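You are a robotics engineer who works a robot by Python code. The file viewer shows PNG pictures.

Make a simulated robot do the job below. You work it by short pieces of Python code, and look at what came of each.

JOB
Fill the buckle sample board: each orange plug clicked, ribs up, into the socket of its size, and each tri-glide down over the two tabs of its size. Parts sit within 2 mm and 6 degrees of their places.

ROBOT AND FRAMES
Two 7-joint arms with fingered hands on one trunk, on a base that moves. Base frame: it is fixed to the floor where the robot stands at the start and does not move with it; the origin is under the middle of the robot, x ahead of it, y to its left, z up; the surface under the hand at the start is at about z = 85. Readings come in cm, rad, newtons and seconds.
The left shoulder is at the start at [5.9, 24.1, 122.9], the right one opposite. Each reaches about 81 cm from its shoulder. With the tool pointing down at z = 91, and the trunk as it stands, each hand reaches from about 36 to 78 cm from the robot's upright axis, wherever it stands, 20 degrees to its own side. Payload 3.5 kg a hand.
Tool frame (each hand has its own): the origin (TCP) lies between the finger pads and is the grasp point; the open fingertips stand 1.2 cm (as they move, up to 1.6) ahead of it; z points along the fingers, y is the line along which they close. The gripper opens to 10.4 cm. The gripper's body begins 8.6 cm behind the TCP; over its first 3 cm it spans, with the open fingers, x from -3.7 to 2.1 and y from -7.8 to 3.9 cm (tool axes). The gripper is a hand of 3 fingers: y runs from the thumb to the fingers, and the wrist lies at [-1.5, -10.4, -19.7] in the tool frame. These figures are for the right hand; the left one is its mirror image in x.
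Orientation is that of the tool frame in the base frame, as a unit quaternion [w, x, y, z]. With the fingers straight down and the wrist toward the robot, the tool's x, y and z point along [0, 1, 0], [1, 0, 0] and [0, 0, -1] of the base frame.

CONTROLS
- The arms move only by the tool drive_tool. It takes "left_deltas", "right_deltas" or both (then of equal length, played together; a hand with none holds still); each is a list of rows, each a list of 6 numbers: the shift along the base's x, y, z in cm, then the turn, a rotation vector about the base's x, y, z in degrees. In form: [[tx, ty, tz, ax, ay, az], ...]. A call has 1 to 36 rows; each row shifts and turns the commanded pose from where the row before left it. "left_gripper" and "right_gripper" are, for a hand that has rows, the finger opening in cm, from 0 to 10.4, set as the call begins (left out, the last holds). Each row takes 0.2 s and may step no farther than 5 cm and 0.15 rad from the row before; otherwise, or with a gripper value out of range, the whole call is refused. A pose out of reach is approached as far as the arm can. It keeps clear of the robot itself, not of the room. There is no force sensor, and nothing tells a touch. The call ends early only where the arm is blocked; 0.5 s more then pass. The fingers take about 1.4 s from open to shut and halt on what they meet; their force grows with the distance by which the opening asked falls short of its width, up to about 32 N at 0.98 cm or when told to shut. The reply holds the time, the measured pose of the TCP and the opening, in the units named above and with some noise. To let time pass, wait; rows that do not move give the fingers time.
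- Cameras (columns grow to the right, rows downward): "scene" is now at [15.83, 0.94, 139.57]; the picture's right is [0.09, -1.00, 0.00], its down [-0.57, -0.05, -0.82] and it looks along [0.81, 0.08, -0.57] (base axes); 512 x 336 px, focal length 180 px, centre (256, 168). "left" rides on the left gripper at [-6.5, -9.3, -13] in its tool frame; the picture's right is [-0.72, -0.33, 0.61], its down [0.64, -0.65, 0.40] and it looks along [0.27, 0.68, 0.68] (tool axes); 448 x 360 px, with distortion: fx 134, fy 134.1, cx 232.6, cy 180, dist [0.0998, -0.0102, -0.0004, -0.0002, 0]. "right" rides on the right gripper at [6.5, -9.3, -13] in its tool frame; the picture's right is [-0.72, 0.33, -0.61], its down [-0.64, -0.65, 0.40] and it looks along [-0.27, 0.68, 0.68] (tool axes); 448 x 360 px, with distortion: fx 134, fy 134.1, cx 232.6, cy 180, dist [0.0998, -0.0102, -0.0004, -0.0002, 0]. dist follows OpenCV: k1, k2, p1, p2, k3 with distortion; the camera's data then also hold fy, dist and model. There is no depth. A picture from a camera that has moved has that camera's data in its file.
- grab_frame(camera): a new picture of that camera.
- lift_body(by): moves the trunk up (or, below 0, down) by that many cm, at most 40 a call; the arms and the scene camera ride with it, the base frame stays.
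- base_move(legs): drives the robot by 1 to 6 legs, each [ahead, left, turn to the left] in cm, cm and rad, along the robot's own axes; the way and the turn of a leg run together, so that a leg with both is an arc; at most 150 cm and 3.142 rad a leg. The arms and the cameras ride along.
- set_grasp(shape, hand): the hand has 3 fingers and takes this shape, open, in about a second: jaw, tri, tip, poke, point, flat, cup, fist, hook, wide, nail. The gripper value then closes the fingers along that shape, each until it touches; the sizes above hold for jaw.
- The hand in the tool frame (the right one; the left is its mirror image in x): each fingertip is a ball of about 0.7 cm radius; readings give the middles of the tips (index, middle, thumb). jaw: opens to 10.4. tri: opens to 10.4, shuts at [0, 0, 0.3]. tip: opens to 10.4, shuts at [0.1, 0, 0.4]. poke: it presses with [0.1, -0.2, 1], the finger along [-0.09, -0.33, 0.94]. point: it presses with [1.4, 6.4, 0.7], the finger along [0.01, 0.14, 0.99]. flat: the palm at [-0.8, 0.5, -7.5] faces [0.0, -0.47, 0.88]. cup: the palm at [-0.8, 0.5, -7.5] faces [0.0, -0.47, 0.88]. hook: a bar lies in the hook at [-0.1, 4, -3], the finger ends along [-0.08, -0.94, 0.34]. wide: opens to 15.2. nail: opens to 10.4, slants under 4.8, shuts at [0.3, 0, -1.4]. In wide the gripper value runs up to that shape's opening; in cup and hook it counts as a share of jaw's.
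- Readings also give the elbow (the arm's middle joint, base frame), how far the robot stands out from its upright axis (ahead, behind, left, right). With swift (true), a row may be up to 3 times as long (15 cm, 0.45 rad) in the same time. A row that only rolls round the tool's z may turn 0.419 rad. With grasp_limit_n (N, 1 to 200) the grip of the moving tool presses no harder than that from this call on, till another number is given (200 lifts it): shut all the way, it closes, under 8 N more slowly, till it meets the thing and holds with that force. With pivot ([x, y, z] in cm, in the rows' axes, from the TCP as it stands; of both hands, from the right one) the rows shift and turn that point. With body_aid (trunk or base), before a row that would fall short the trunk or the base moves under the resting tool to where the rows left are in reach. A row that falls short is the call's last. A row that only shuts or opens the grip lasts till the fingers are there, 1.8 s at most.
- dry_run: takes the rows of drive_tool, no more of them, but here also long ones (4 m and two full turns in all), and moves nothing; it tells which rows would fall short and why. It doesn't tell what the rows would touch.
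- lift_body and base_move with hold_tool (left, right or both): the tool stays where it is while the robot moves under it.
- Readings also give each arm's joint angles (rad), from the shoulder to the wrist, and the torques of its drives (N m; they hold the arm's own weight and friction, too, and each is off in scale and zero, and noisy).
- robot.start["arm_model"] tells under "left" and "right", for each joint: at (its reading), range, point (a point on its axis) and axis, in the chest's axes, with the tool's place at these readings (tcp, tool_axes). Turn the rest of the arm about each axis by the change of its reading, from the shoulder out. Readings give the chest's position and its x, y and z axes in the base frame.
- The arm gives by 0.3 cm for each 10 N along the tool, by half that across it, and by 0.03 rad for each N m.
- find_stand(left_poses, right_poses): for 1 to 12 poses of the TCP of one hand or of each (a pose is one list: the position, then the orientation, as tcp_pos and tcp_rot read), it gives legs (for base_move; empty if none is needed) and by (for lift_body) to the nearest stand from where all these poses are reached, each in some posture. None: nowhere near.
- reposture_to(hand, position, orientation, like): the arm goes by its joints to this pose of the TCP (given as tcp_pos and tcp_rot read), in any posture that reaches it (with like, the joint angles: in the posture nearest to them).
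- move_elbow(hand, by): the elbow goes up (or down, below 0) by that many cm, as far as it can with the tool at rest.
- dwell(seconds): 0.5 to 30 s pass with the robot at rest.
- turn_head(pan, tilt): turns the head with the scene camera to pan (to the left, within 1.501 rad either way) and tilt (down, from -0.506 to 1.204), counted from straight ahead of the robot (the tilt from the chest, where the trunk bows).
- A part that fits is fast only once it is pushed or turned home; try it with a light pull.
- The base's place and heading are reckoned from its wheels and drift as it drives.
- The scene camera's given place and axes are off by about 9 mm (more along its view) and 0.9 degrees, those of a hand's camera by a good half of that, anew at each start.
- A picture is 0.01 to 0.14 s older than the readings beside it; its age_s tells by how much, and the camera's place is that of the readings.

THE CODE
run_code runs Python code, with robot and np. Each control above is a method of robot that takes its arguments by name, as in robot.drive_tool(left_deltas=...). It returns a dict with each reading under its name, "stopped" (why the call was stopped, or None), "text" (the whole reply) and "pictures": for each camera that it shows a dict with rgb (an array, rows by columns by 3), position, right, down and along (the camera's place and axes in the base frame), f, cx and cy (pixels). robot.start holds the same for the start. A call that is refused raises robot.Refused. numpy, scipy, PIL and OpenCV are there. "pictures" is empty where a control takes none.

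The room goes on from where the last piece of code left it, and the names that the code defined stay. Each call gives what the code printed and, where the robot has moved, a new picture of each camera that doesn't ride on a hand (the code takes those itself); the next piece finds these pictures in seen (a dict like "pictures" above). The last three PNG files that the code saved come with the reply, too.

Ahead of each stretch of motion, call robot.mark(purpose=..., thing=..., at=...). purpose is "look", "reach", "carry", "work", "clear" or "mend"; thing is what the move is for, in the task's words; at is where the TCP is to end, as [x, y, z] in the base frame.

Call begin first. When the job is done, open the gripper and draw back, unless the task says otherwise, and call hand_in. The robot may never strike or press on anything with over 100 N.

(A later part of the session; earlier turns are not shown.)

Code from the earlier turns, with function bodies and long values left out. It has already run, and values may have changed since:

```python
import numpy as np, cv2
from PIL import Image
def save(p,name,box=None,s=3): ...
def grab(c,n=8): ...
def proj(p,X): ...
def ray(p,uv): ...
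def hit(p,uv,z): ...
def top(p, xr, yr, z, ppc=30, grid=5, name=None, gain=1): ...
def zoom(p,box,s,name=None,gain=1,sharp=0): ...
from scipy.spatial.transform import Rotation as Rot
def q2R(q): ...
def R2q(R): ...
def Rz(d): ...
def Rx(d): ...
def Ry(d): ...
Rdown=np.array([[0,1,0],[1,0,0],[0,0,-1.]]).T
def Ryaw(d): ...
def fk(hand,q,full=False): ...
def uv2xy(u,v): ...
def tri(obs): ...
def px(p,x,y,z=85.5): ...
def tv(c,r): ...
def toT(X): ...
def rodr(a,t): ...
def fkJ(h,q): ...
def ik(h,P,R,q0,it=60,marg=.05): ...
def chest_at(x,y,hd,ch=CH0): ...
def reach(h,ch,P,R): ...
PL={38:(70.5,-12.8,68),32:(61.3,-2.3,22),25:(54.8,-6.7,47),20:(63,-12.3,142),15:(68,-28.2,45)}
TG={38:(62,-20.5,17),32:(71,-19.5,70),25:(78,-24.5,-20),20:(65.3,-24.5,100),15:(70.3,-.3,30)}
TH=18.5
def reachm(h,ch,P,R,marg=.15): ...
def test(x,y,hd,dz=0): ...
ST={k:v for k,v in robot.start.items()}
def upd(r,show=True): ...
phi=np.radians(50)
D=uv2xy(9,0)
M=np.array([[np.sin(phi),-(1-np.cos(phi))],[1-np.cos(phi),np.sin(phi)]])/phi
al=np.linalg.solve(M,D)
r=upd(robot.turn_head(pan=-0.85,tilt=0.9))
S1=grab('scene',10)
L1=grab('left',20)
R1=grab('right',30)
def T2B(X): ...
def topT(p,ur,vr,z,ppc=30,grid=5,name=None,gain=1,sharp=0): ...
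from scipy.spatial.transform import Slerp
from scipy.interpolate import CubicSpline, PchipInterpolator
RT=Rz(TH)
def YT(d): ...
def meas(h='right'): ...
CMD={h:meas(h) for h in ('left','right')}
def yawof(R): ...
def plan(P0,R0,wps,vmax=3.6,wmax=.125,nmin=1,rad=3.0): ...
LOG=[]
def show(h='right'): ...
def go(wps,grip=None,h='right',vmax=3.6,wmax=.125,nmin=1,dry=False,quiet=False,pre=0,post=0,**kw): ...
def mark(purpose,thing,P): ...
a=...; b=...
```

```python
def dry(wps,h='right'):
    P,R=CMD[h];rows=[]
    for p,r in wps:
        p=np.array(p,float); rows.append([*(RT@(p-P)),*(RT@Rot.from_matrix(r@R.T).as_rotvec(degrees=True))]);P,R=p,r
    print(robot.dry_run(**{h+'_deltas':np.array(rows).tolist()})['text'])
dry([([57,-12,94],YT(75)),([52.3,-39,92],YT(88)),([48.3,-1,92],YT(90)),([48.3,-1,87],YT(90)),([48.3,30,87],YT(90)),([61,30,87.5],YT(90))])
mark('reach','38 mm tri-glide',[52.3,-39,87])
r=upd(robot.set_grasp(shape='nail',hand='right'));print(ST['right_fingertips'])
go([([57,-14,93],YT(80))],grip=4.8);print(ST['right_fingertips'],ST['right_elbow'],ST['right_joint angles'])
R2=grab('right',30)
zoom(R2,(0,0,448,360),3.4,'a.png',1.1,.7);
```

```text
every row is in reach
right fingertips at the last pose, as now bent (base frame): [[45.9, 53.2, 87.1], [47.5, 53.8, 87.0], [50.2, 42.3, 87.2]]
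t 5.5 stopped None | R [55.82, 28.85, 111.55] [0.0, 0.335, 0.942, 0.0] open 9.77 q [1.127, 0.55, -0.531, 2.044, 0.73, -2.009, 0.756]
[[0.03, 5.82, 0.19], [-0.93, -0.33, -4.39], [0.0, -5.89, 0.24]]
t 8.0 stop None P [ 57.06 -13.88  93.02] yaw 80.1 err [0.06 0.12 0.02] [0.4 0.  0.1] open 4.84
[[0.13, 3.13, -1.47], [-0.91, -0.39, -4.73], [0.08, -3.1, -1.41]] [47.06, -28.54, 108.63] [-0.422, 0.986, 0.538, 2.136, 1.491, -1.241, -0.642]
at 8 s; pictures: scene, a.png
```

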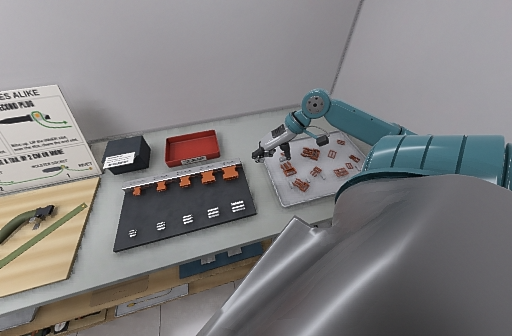

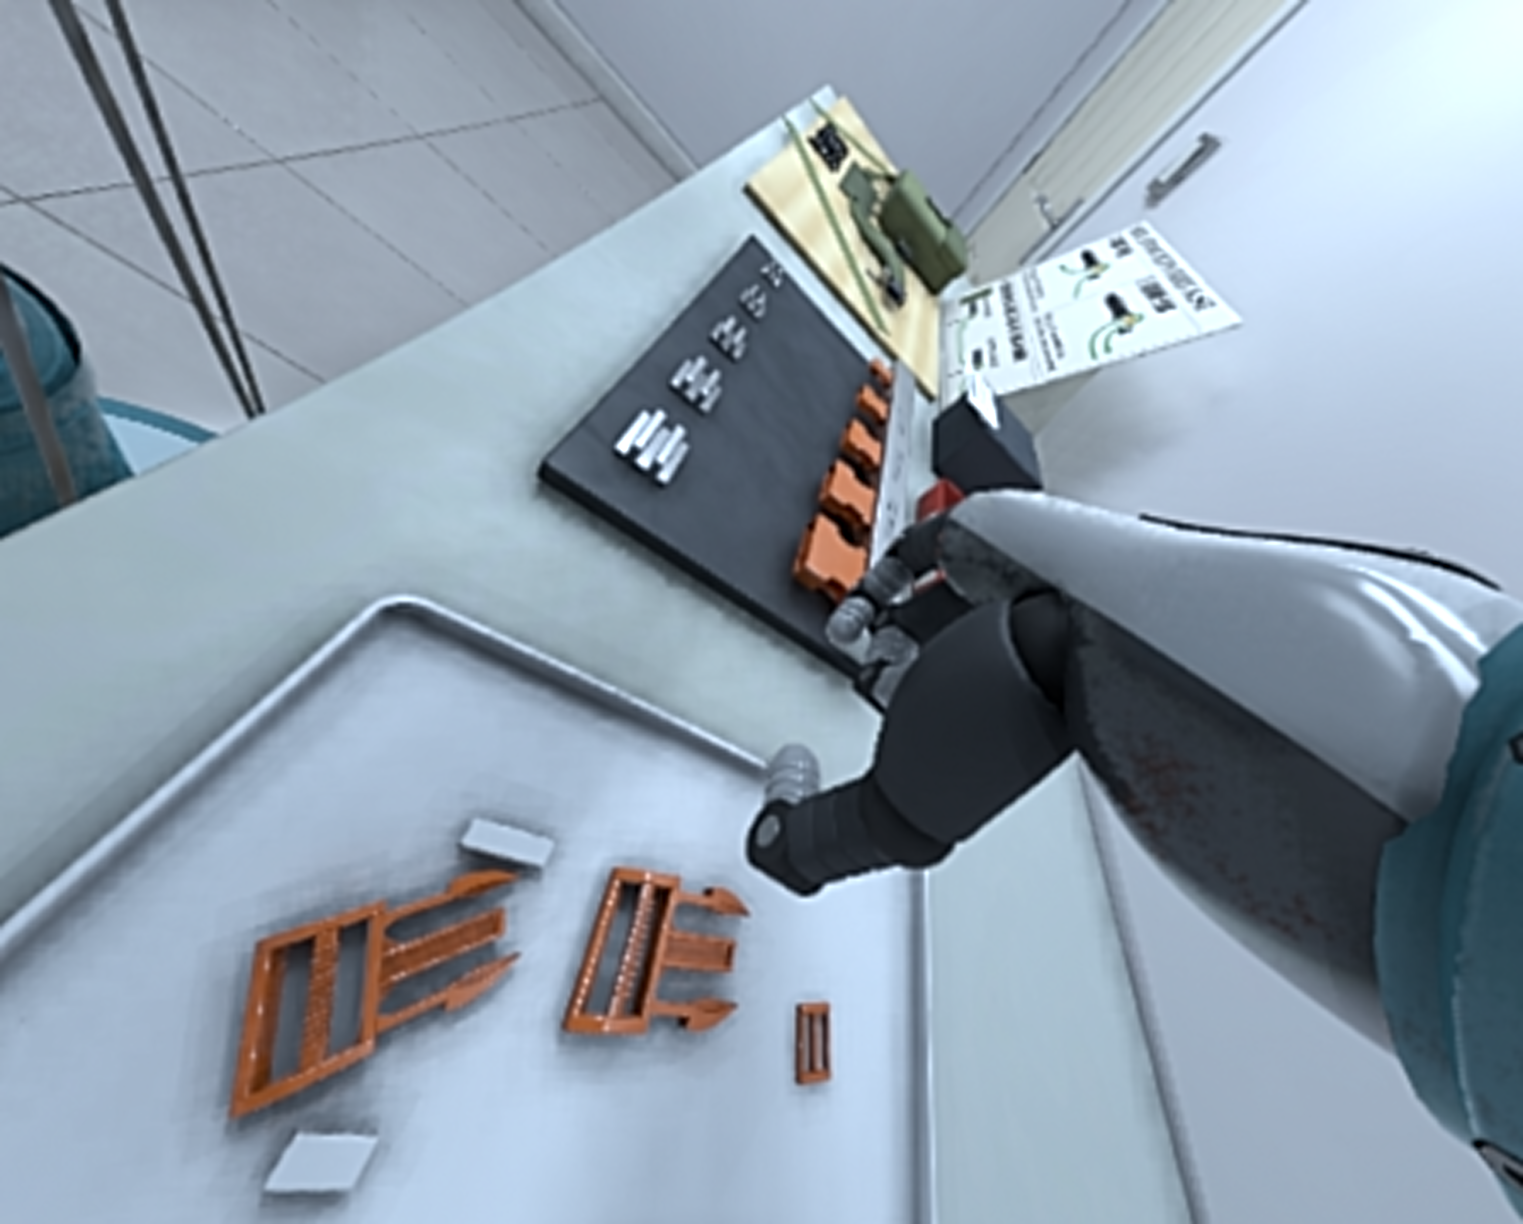

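```python
R2=grab('right',80)
zoom(R2,(60,235,160,335),13,'a.png',1.3,1)
zoom(R2,(155,245,250,325),14,'b.png',1.3,1)
zoom(R2,(150,90,275,200),11,'c.png',1.2,1);
```

```text
at 8 s; pictures: a.png, b.png, c.png
```

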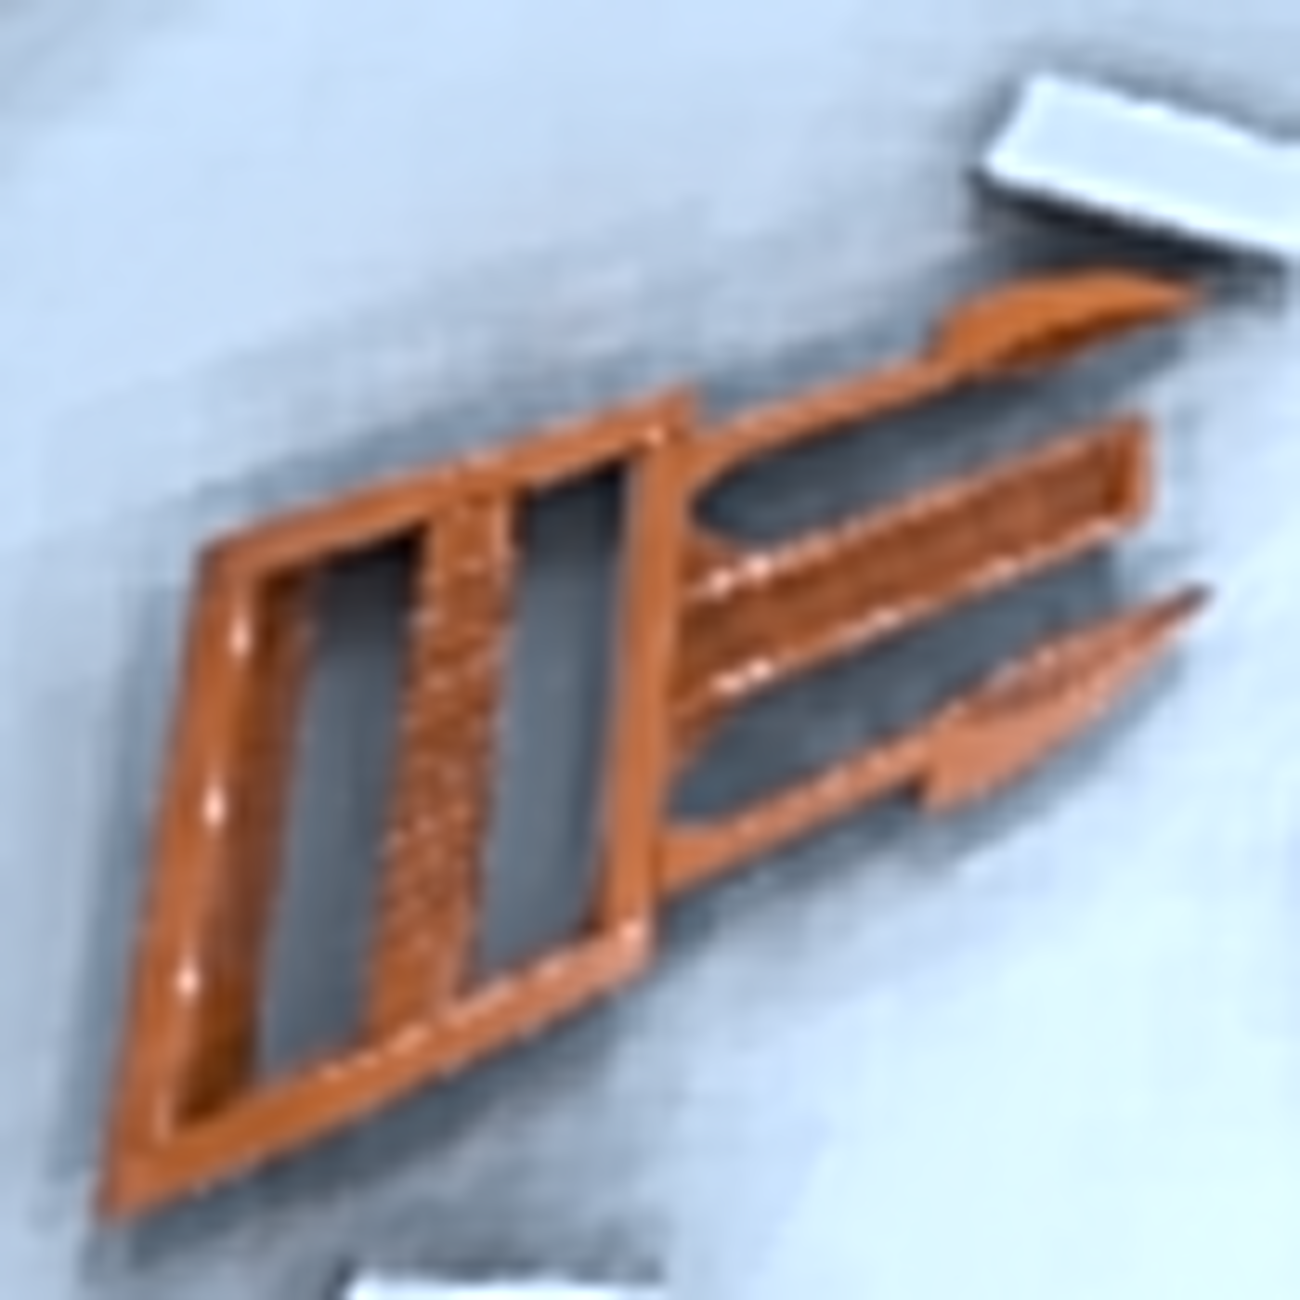

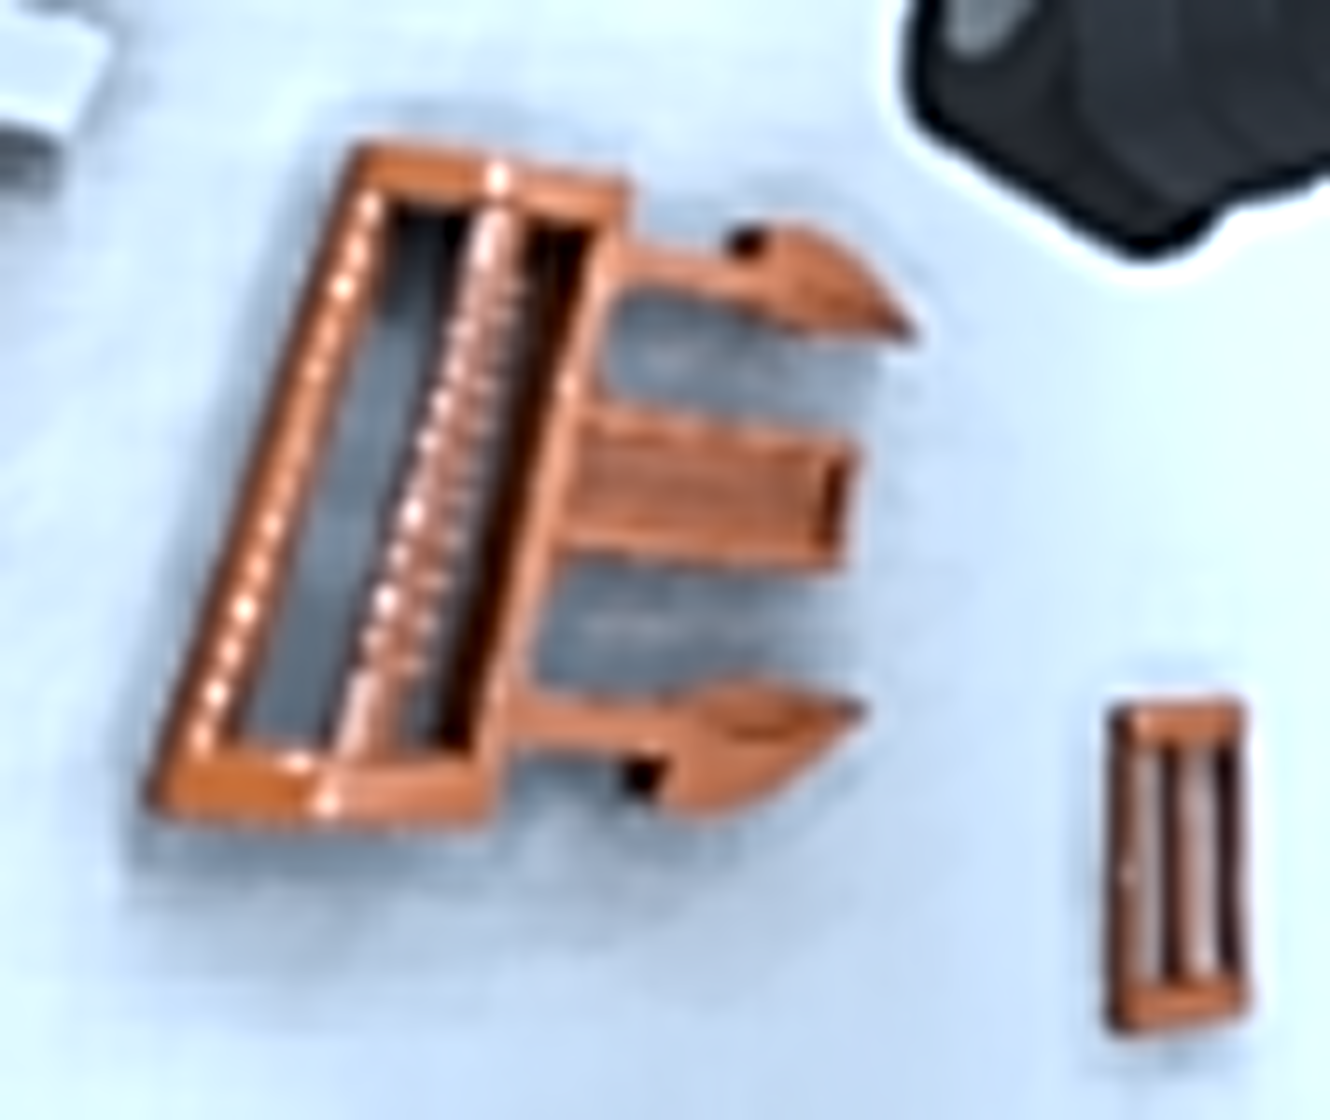

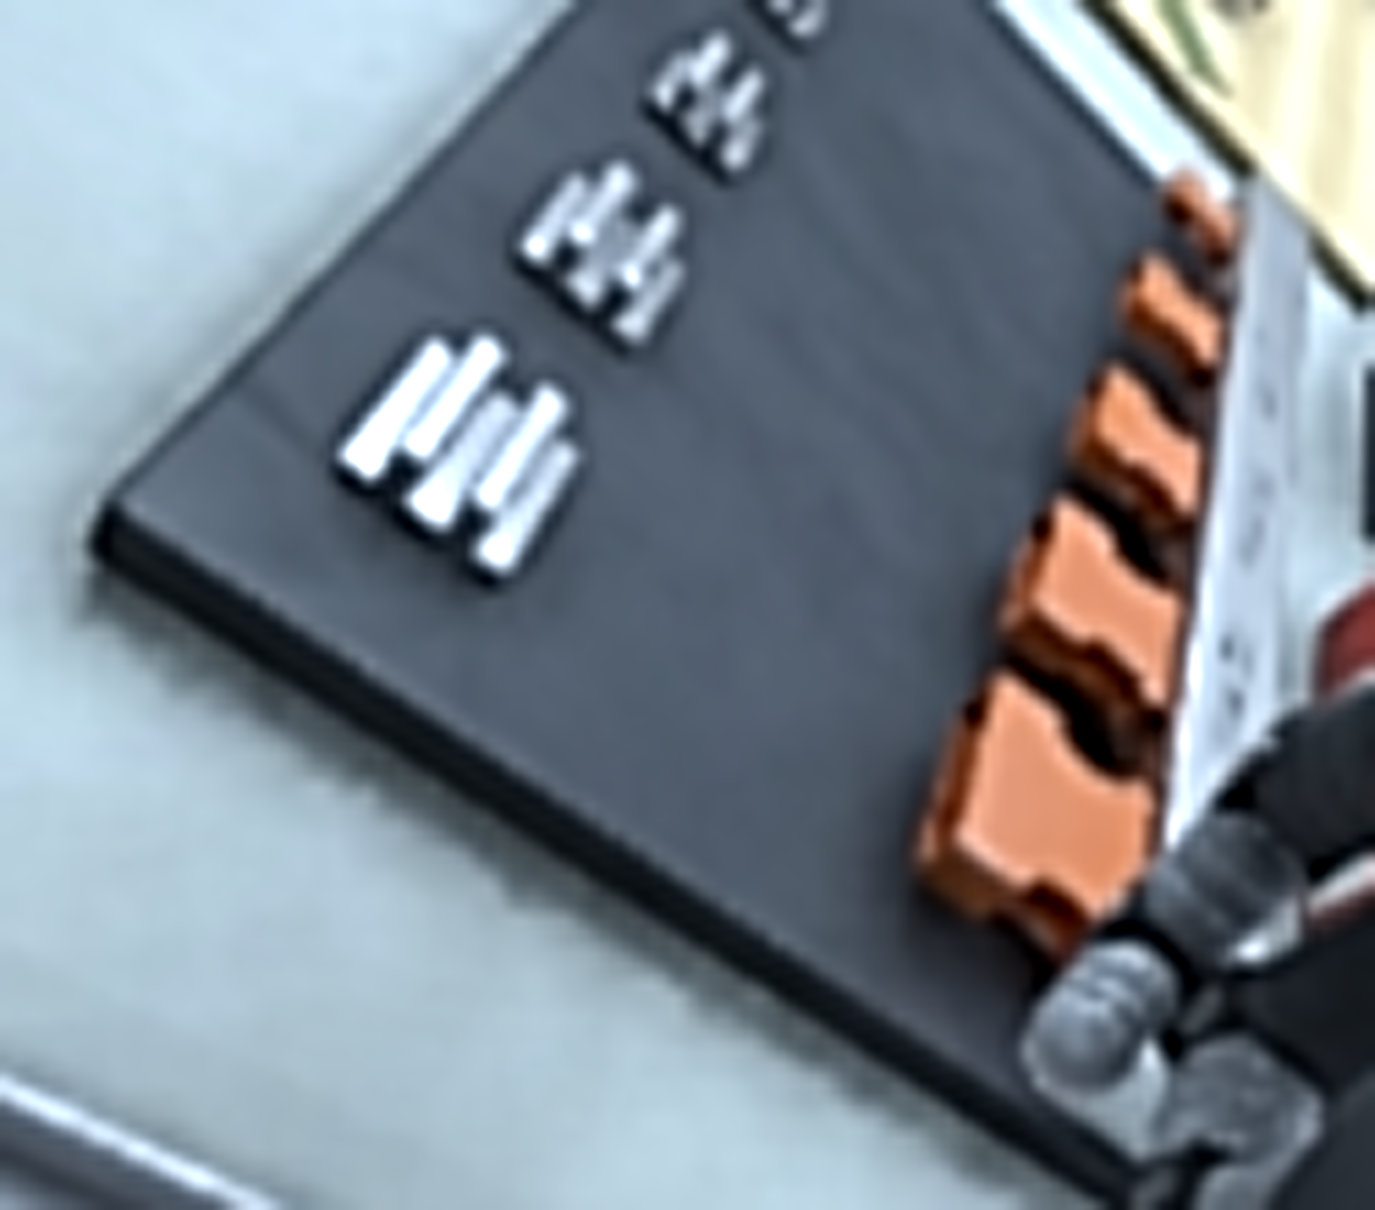

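```python
V={'R1':R1,'R2':R2}
R2['st']=dict(ST)
def snap(name,n=40,c='right'):
    p=grab(c,n); p['st']=dict(ST); V[name]=p; return p
go([([58,-25,92],YT(88))],grip=5.8);print(ST['right_fingertips'],ST['right_elbow'],ST['right_joint angles'])
R3=snap('R3',60)
zoom(R3,(0,0,448,360),3.4,'a.png',1.1,.7);
zoom(R3,(60,170,290,360),6.5,'b.png',1.2,1);
```

```text
t 9.4 stop None P [ 58.13 -24.98  91.89] yaw 87.8 err [ 0.13  0.02 -0.11] [ 0.2  0.2 -0.2] open 5.81
[[-0.01, 3.65, -0.61], [-0.91, -0.39, -4.73], [-0.03, -3.77, -0.77]] [44.34, -30.5, 108.17] [-0.548, 0.911, 0.799, 1.861, 1.681, -1.466, -1.148]
at 9 s; pictures: scene, a.png, b.png
```

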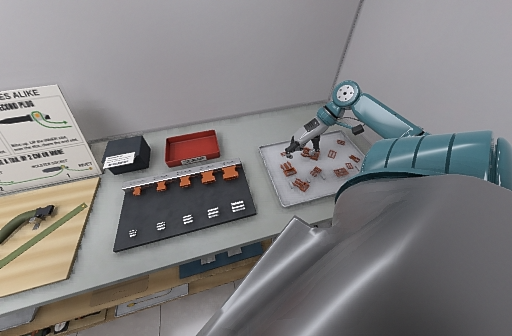

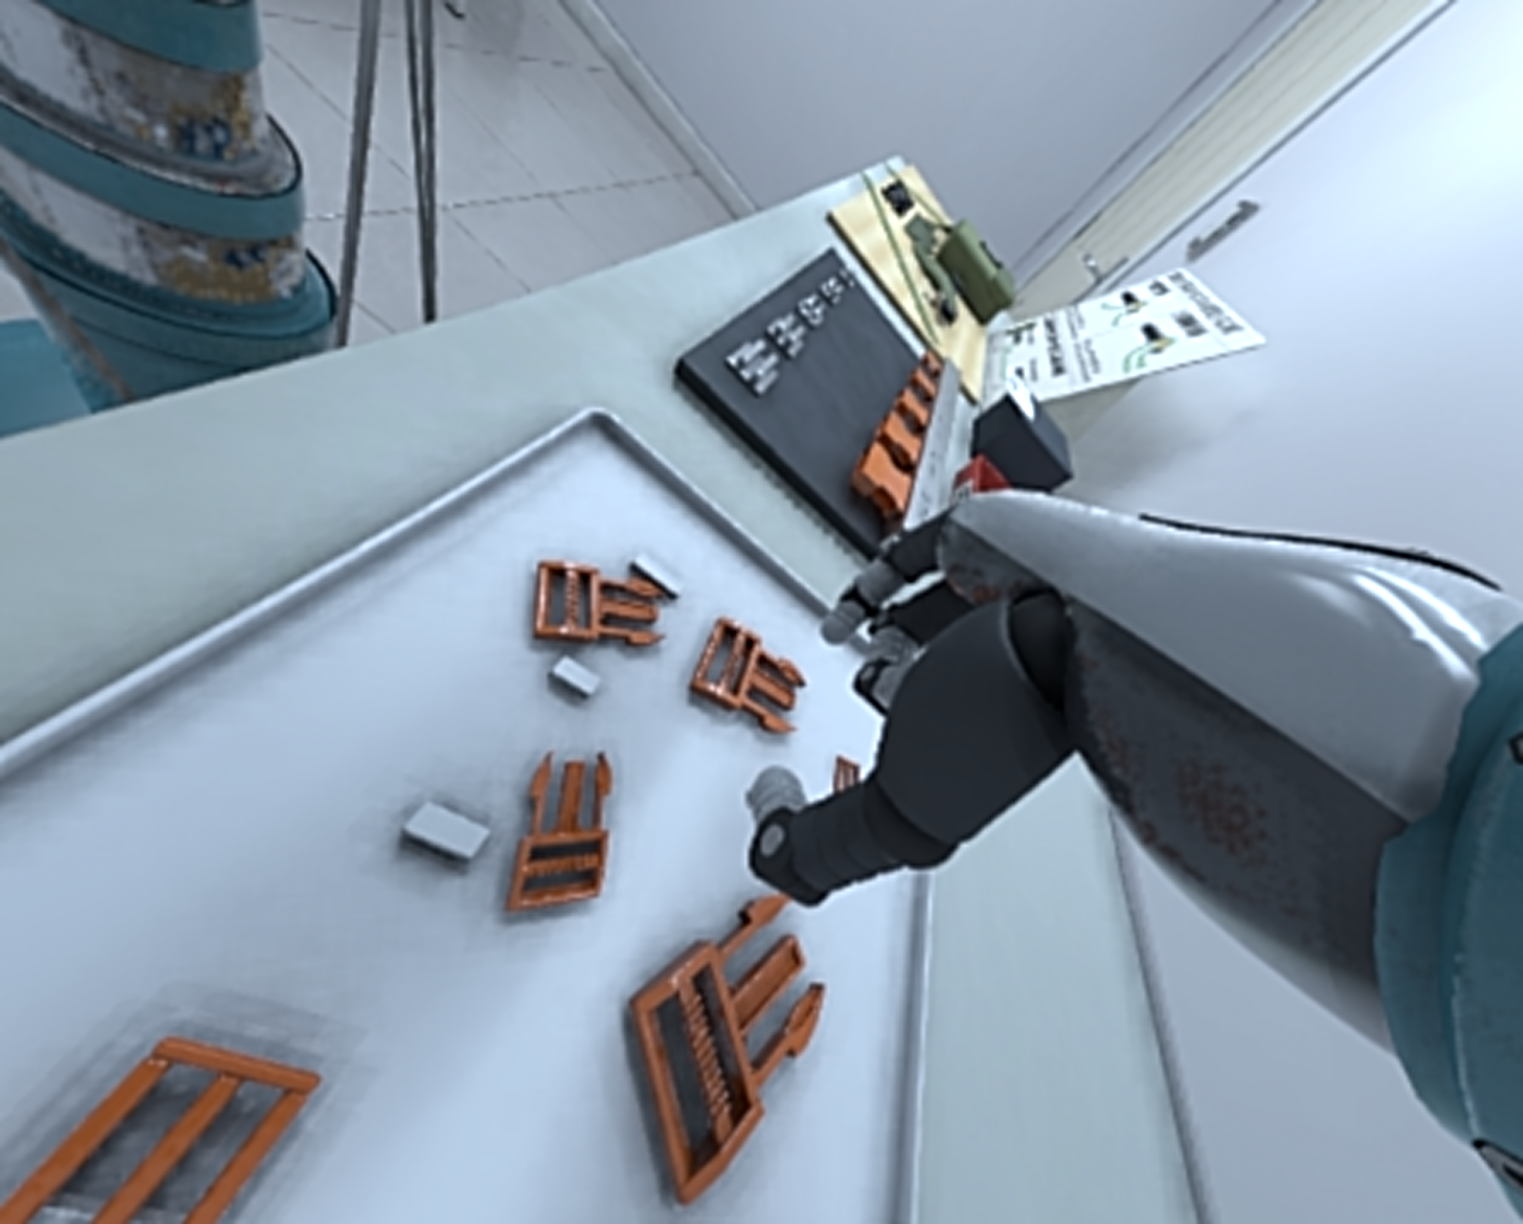

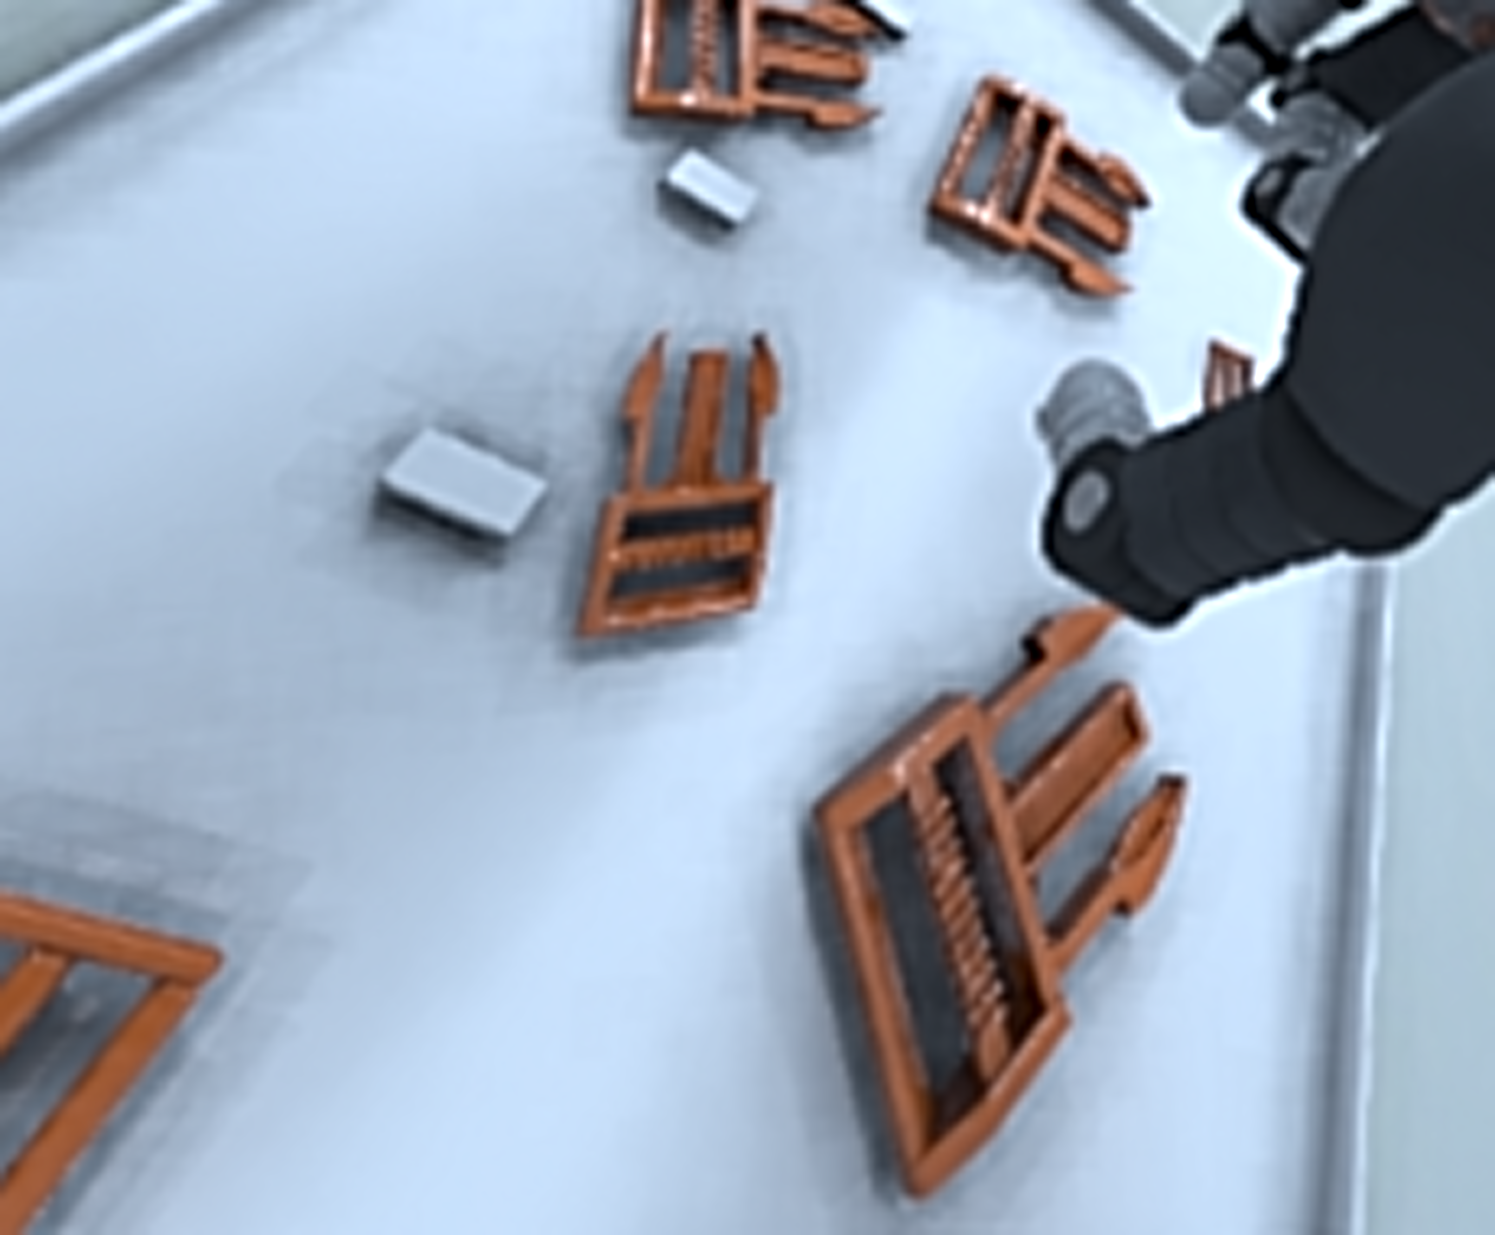

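```python
a=zoom(R2,(205,160,285,270),9,None,1.4,1);b=zoom(R3,(205,160,285,270),9,None,1.4,1)
Image.fromarray(np.hstack([a,b])).save('a.png')
S3=grab('scene',10); zoom(S3,(265,110,375,200),12,'b.png',1.2)
for v in (-0.8,14.5,30):
    dry([([52.3,-39,90],YT(0)),([52.3,-39,85],YT(0)),([52.3,-39,90],YT(0)),([48.3,v,91],YT(0)),([48.3,v,86.3],YT(0))])
dry([([55.8,-31.7,90],YT(170)),([55.8,-31.7,90],YT(213.5)),([55.8,-31.7,86],YT(213.5))])
dry([([55.8,-31.7,90],YT(33.5)),([55.8,-31.7,86],YT(33.5)),([55.8,-31.7,91],YT(33.5)),([55.8,22,91],YT(-90)),([60,22,88],YT(-90))])
```

```text
right hand would fall short: row 4, 5 (row 4: joint 4 at its end (1 is at the shoulder); short by 28.6 cm and 0.0 rad; another posture of the arm reaches the last pose; with body_aid the robot looks for a place from which the rows are in reach)
right fingertips at the last pose, as now bent (base frame): [[49.5, 15.8, 86.8], [46.0, 13.7, 90.9], [42.5, 13.5, 87.0]]
right hand would fall short: row 4, 5 (row 4: joint 4 at its end (1 is at the shoulder); short by 43.6 cm and 0.0 rad; another posture of the arm reaches the last pose; with body_aid the robot looks for a place from which the rows are in reach)
right fingertips at the last pose, as now bent (base frame): [[44.6, 30.3, 86.8], [41.1, 28.2, 90.9], [37.7, 28.0, 87.0]]
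right hand would fall short: row 4, 5 (row 4: joint 4 at its end (1 is at the shoulder); short by 58.8 cm and 0.0 rad; another posture of the arm reaches the last pose; with body_aid the robot looks for a place from which the rows are in reach)
right fingertips at the last pose, as now bent (base frame): [[39.7, 45.0, 86.8], [36.2, 42.9, 90.9], [32.8, 42.7, 87.0]]
every row is in reach
right fingertips at the last pose, as now bent (base frame): [[60.7, -15.1, 86.5], [62.5, -11.4, 90.6], [65.2, -9.4, 86.7]]
right hand would fall short: row 4, 5 (row 4: joint 4 at its end (1 is at the shoulder); short by 41.8 cm and 1.693 rad; the last pose is in reach with the trunk moved by -20.0 cm; with body_aid the robot looks for a place from which the rows are in reach)
right fingertips at the last pose, as now bent (base frame): [[51.0, 36.6, 88.5], [48.9, 40.1, 92.6], [48.7, 43.5, 88.7]]
at 9 s; pictures: scene, a.png, b.png
```

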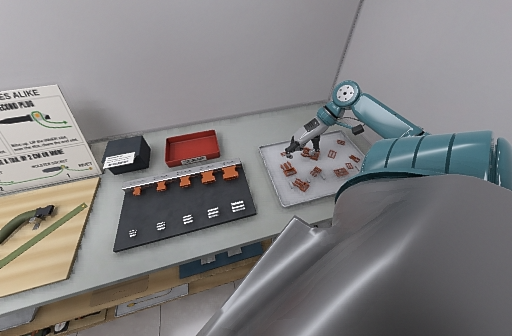

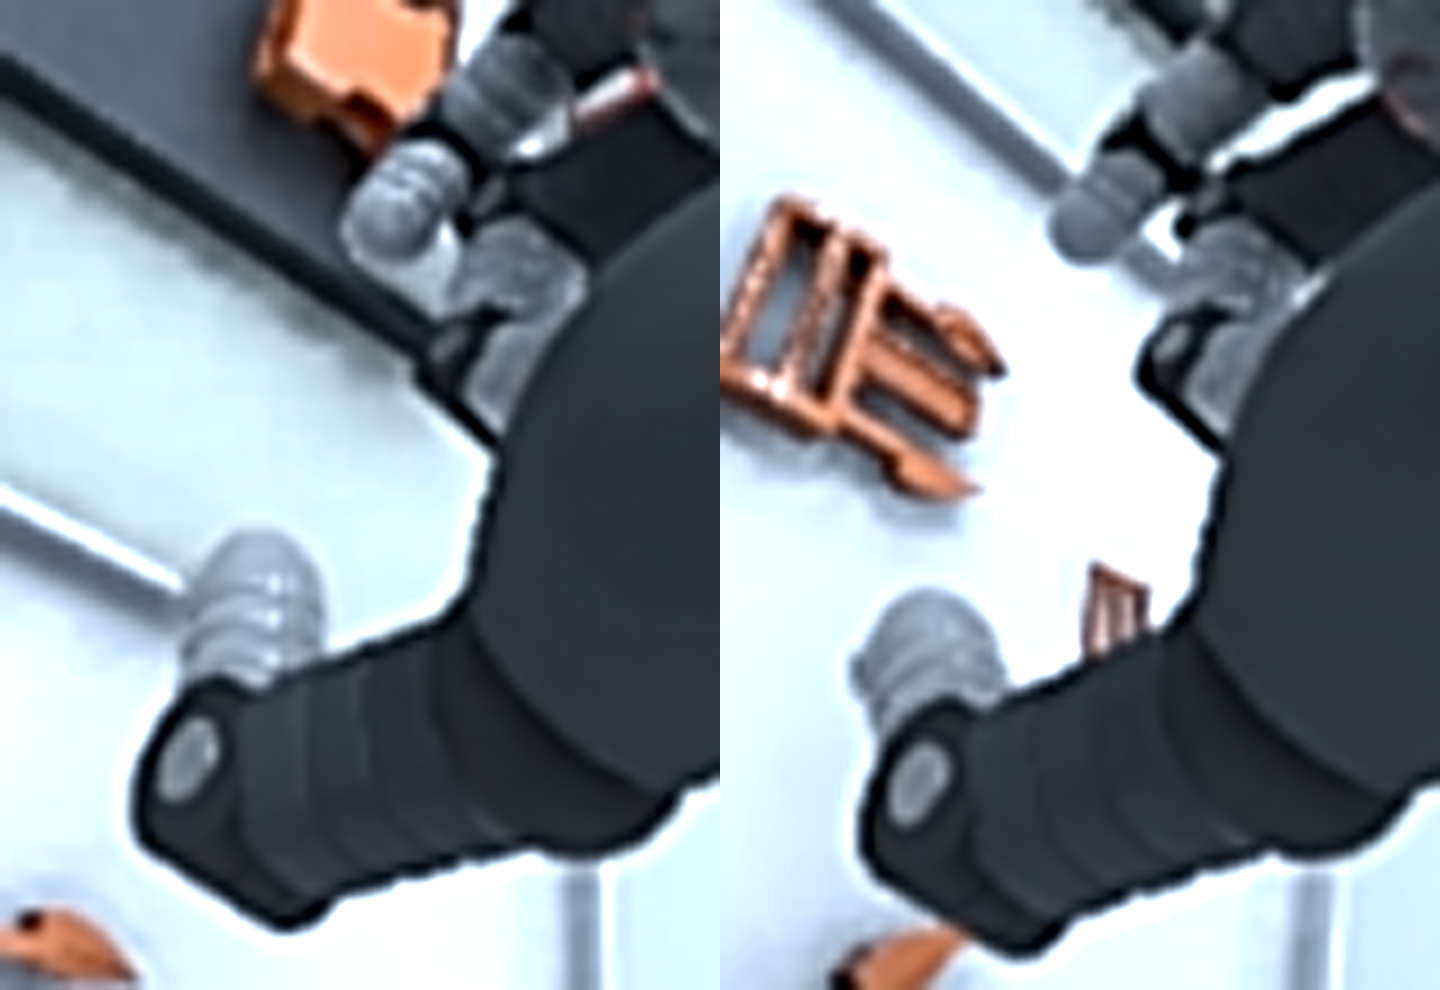

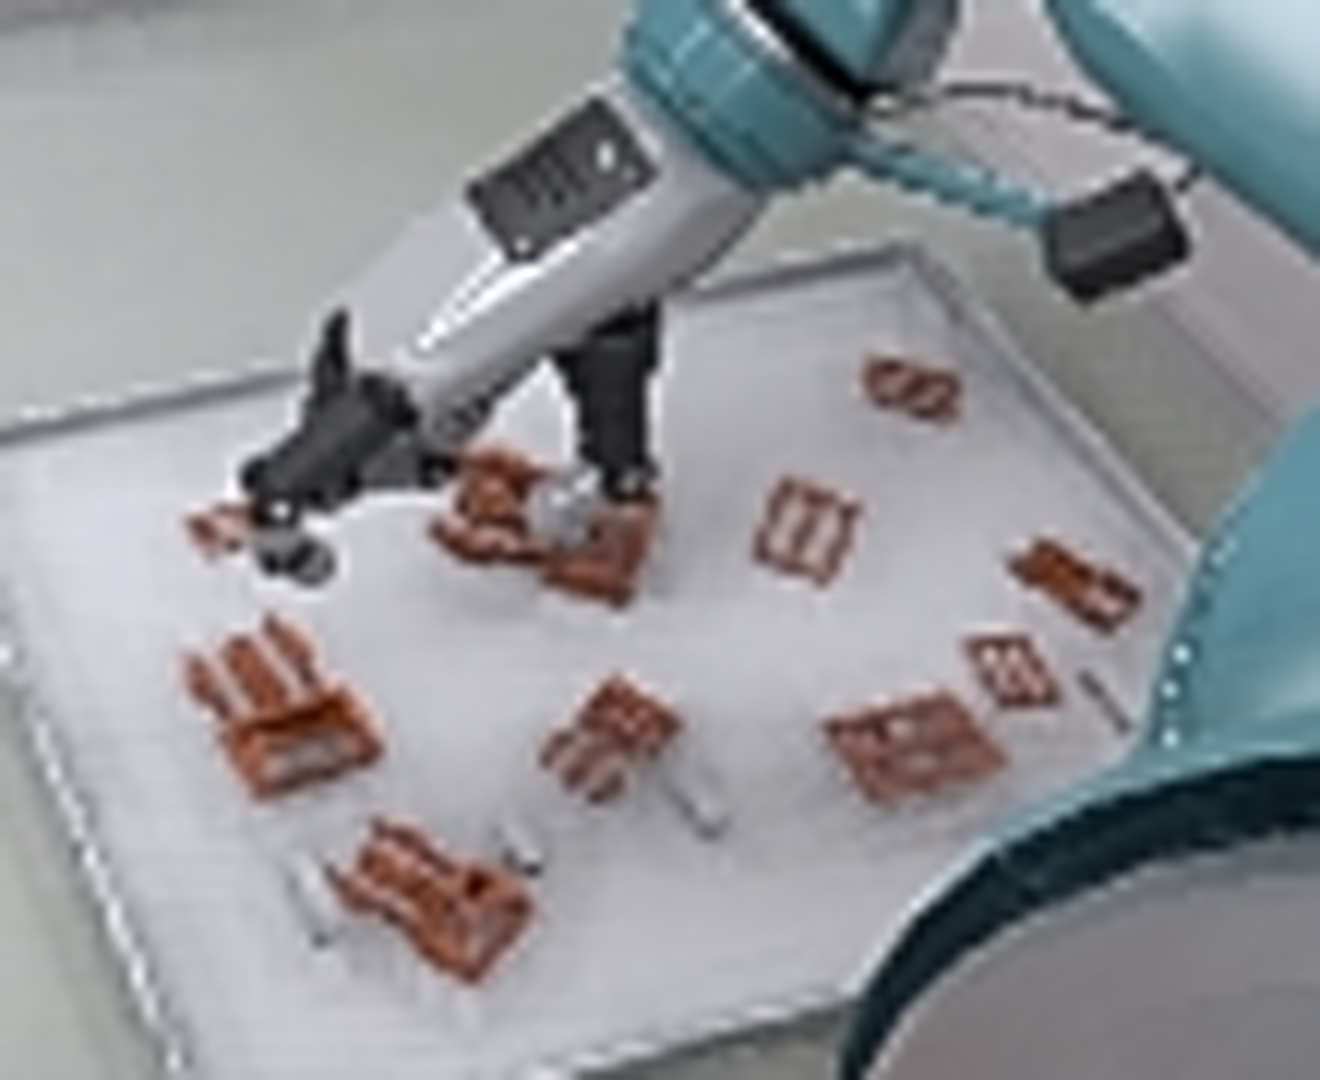

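```python
dry([([61,-41,89],YT(141.5)),([61,-41,84.5],YT(141.5)),([61,-41,90],YT(141.5)),([48.3,7,90],YT(90))])
mark('reach','32 mm tri-glide',[61,-41,84.6])
go([([61,-41,89],YT(141.5))],grip=5.0);print(ST['right_fingertips'],ST['right_elbow'],ST['right_joint angles'])
R4=snap('R4',60)
zoom(R4,(0,0,448,360),3.4,'a.png',1.1,.7);
```

```text
every row is in reach
right fingertips at the last pose, as now bent (base frame): [[42.4, 25.5, 90.5], [44.5, 22.0, 94.6], [44.7, 18.5, 90.7]]
t 11.8 stop None P [ 60.86 -40.8   88.82] yaw 141.7 err [-0.14  0.2  -0.18] [-0.1  0.1  0.2] open 4.94
[[0.11, 3.17, -1.27], [-0.92, -0.43, -4.89], [0.09, -3.25, -1.24]] [54.29, -24.88, 115.91] [-0.065, 1.339, 0.038, 0.937, 1.819, -1.866, -2.543]
at 12 s; pictures: scene, a.png
```

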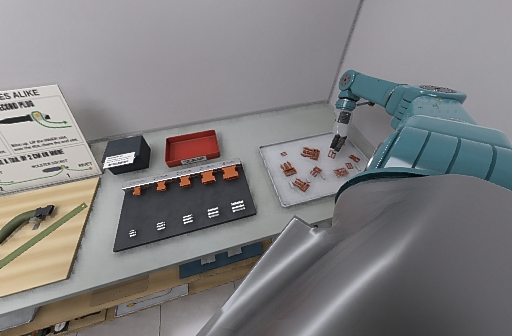

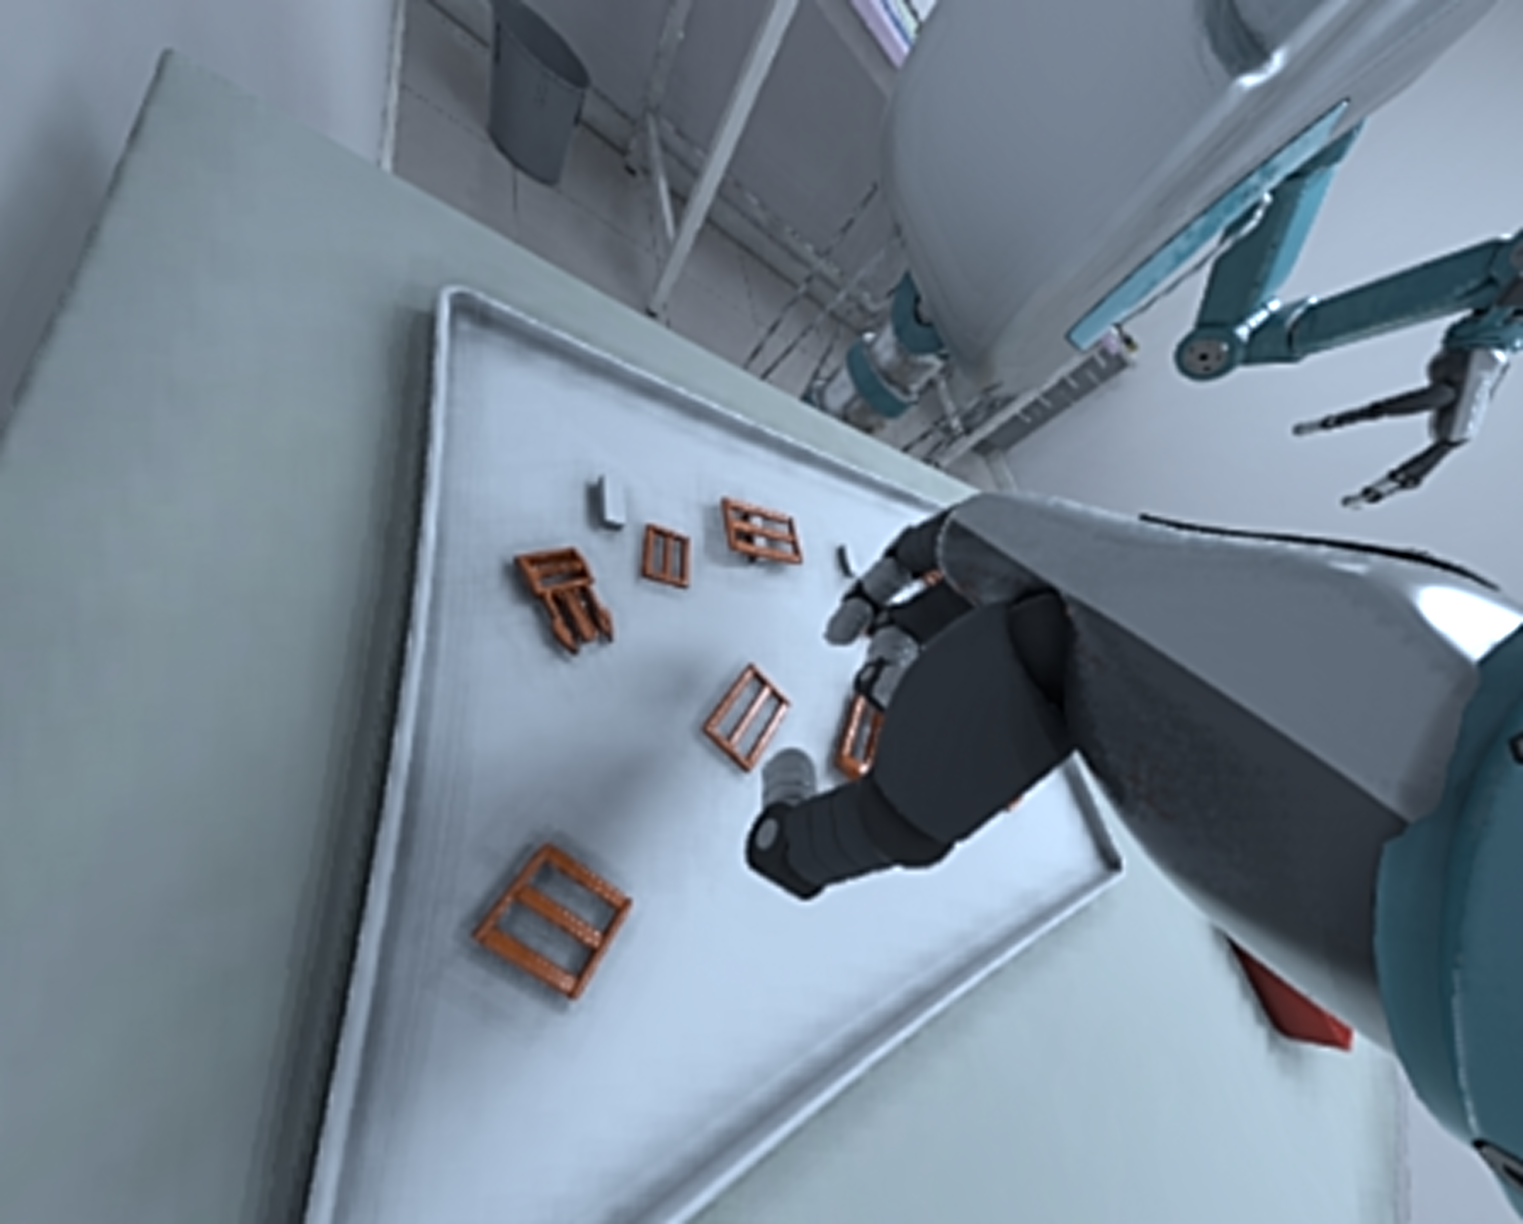

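```python
for n in ['R2','R3','R4']:
    topT(V[n],(44,72),(-54,-14),85.5,40,name=n+'.png',sharp=.7,gain=1.1)
```

```text
at 12 s; pictures: R2.png, R3.png, R4.png
```

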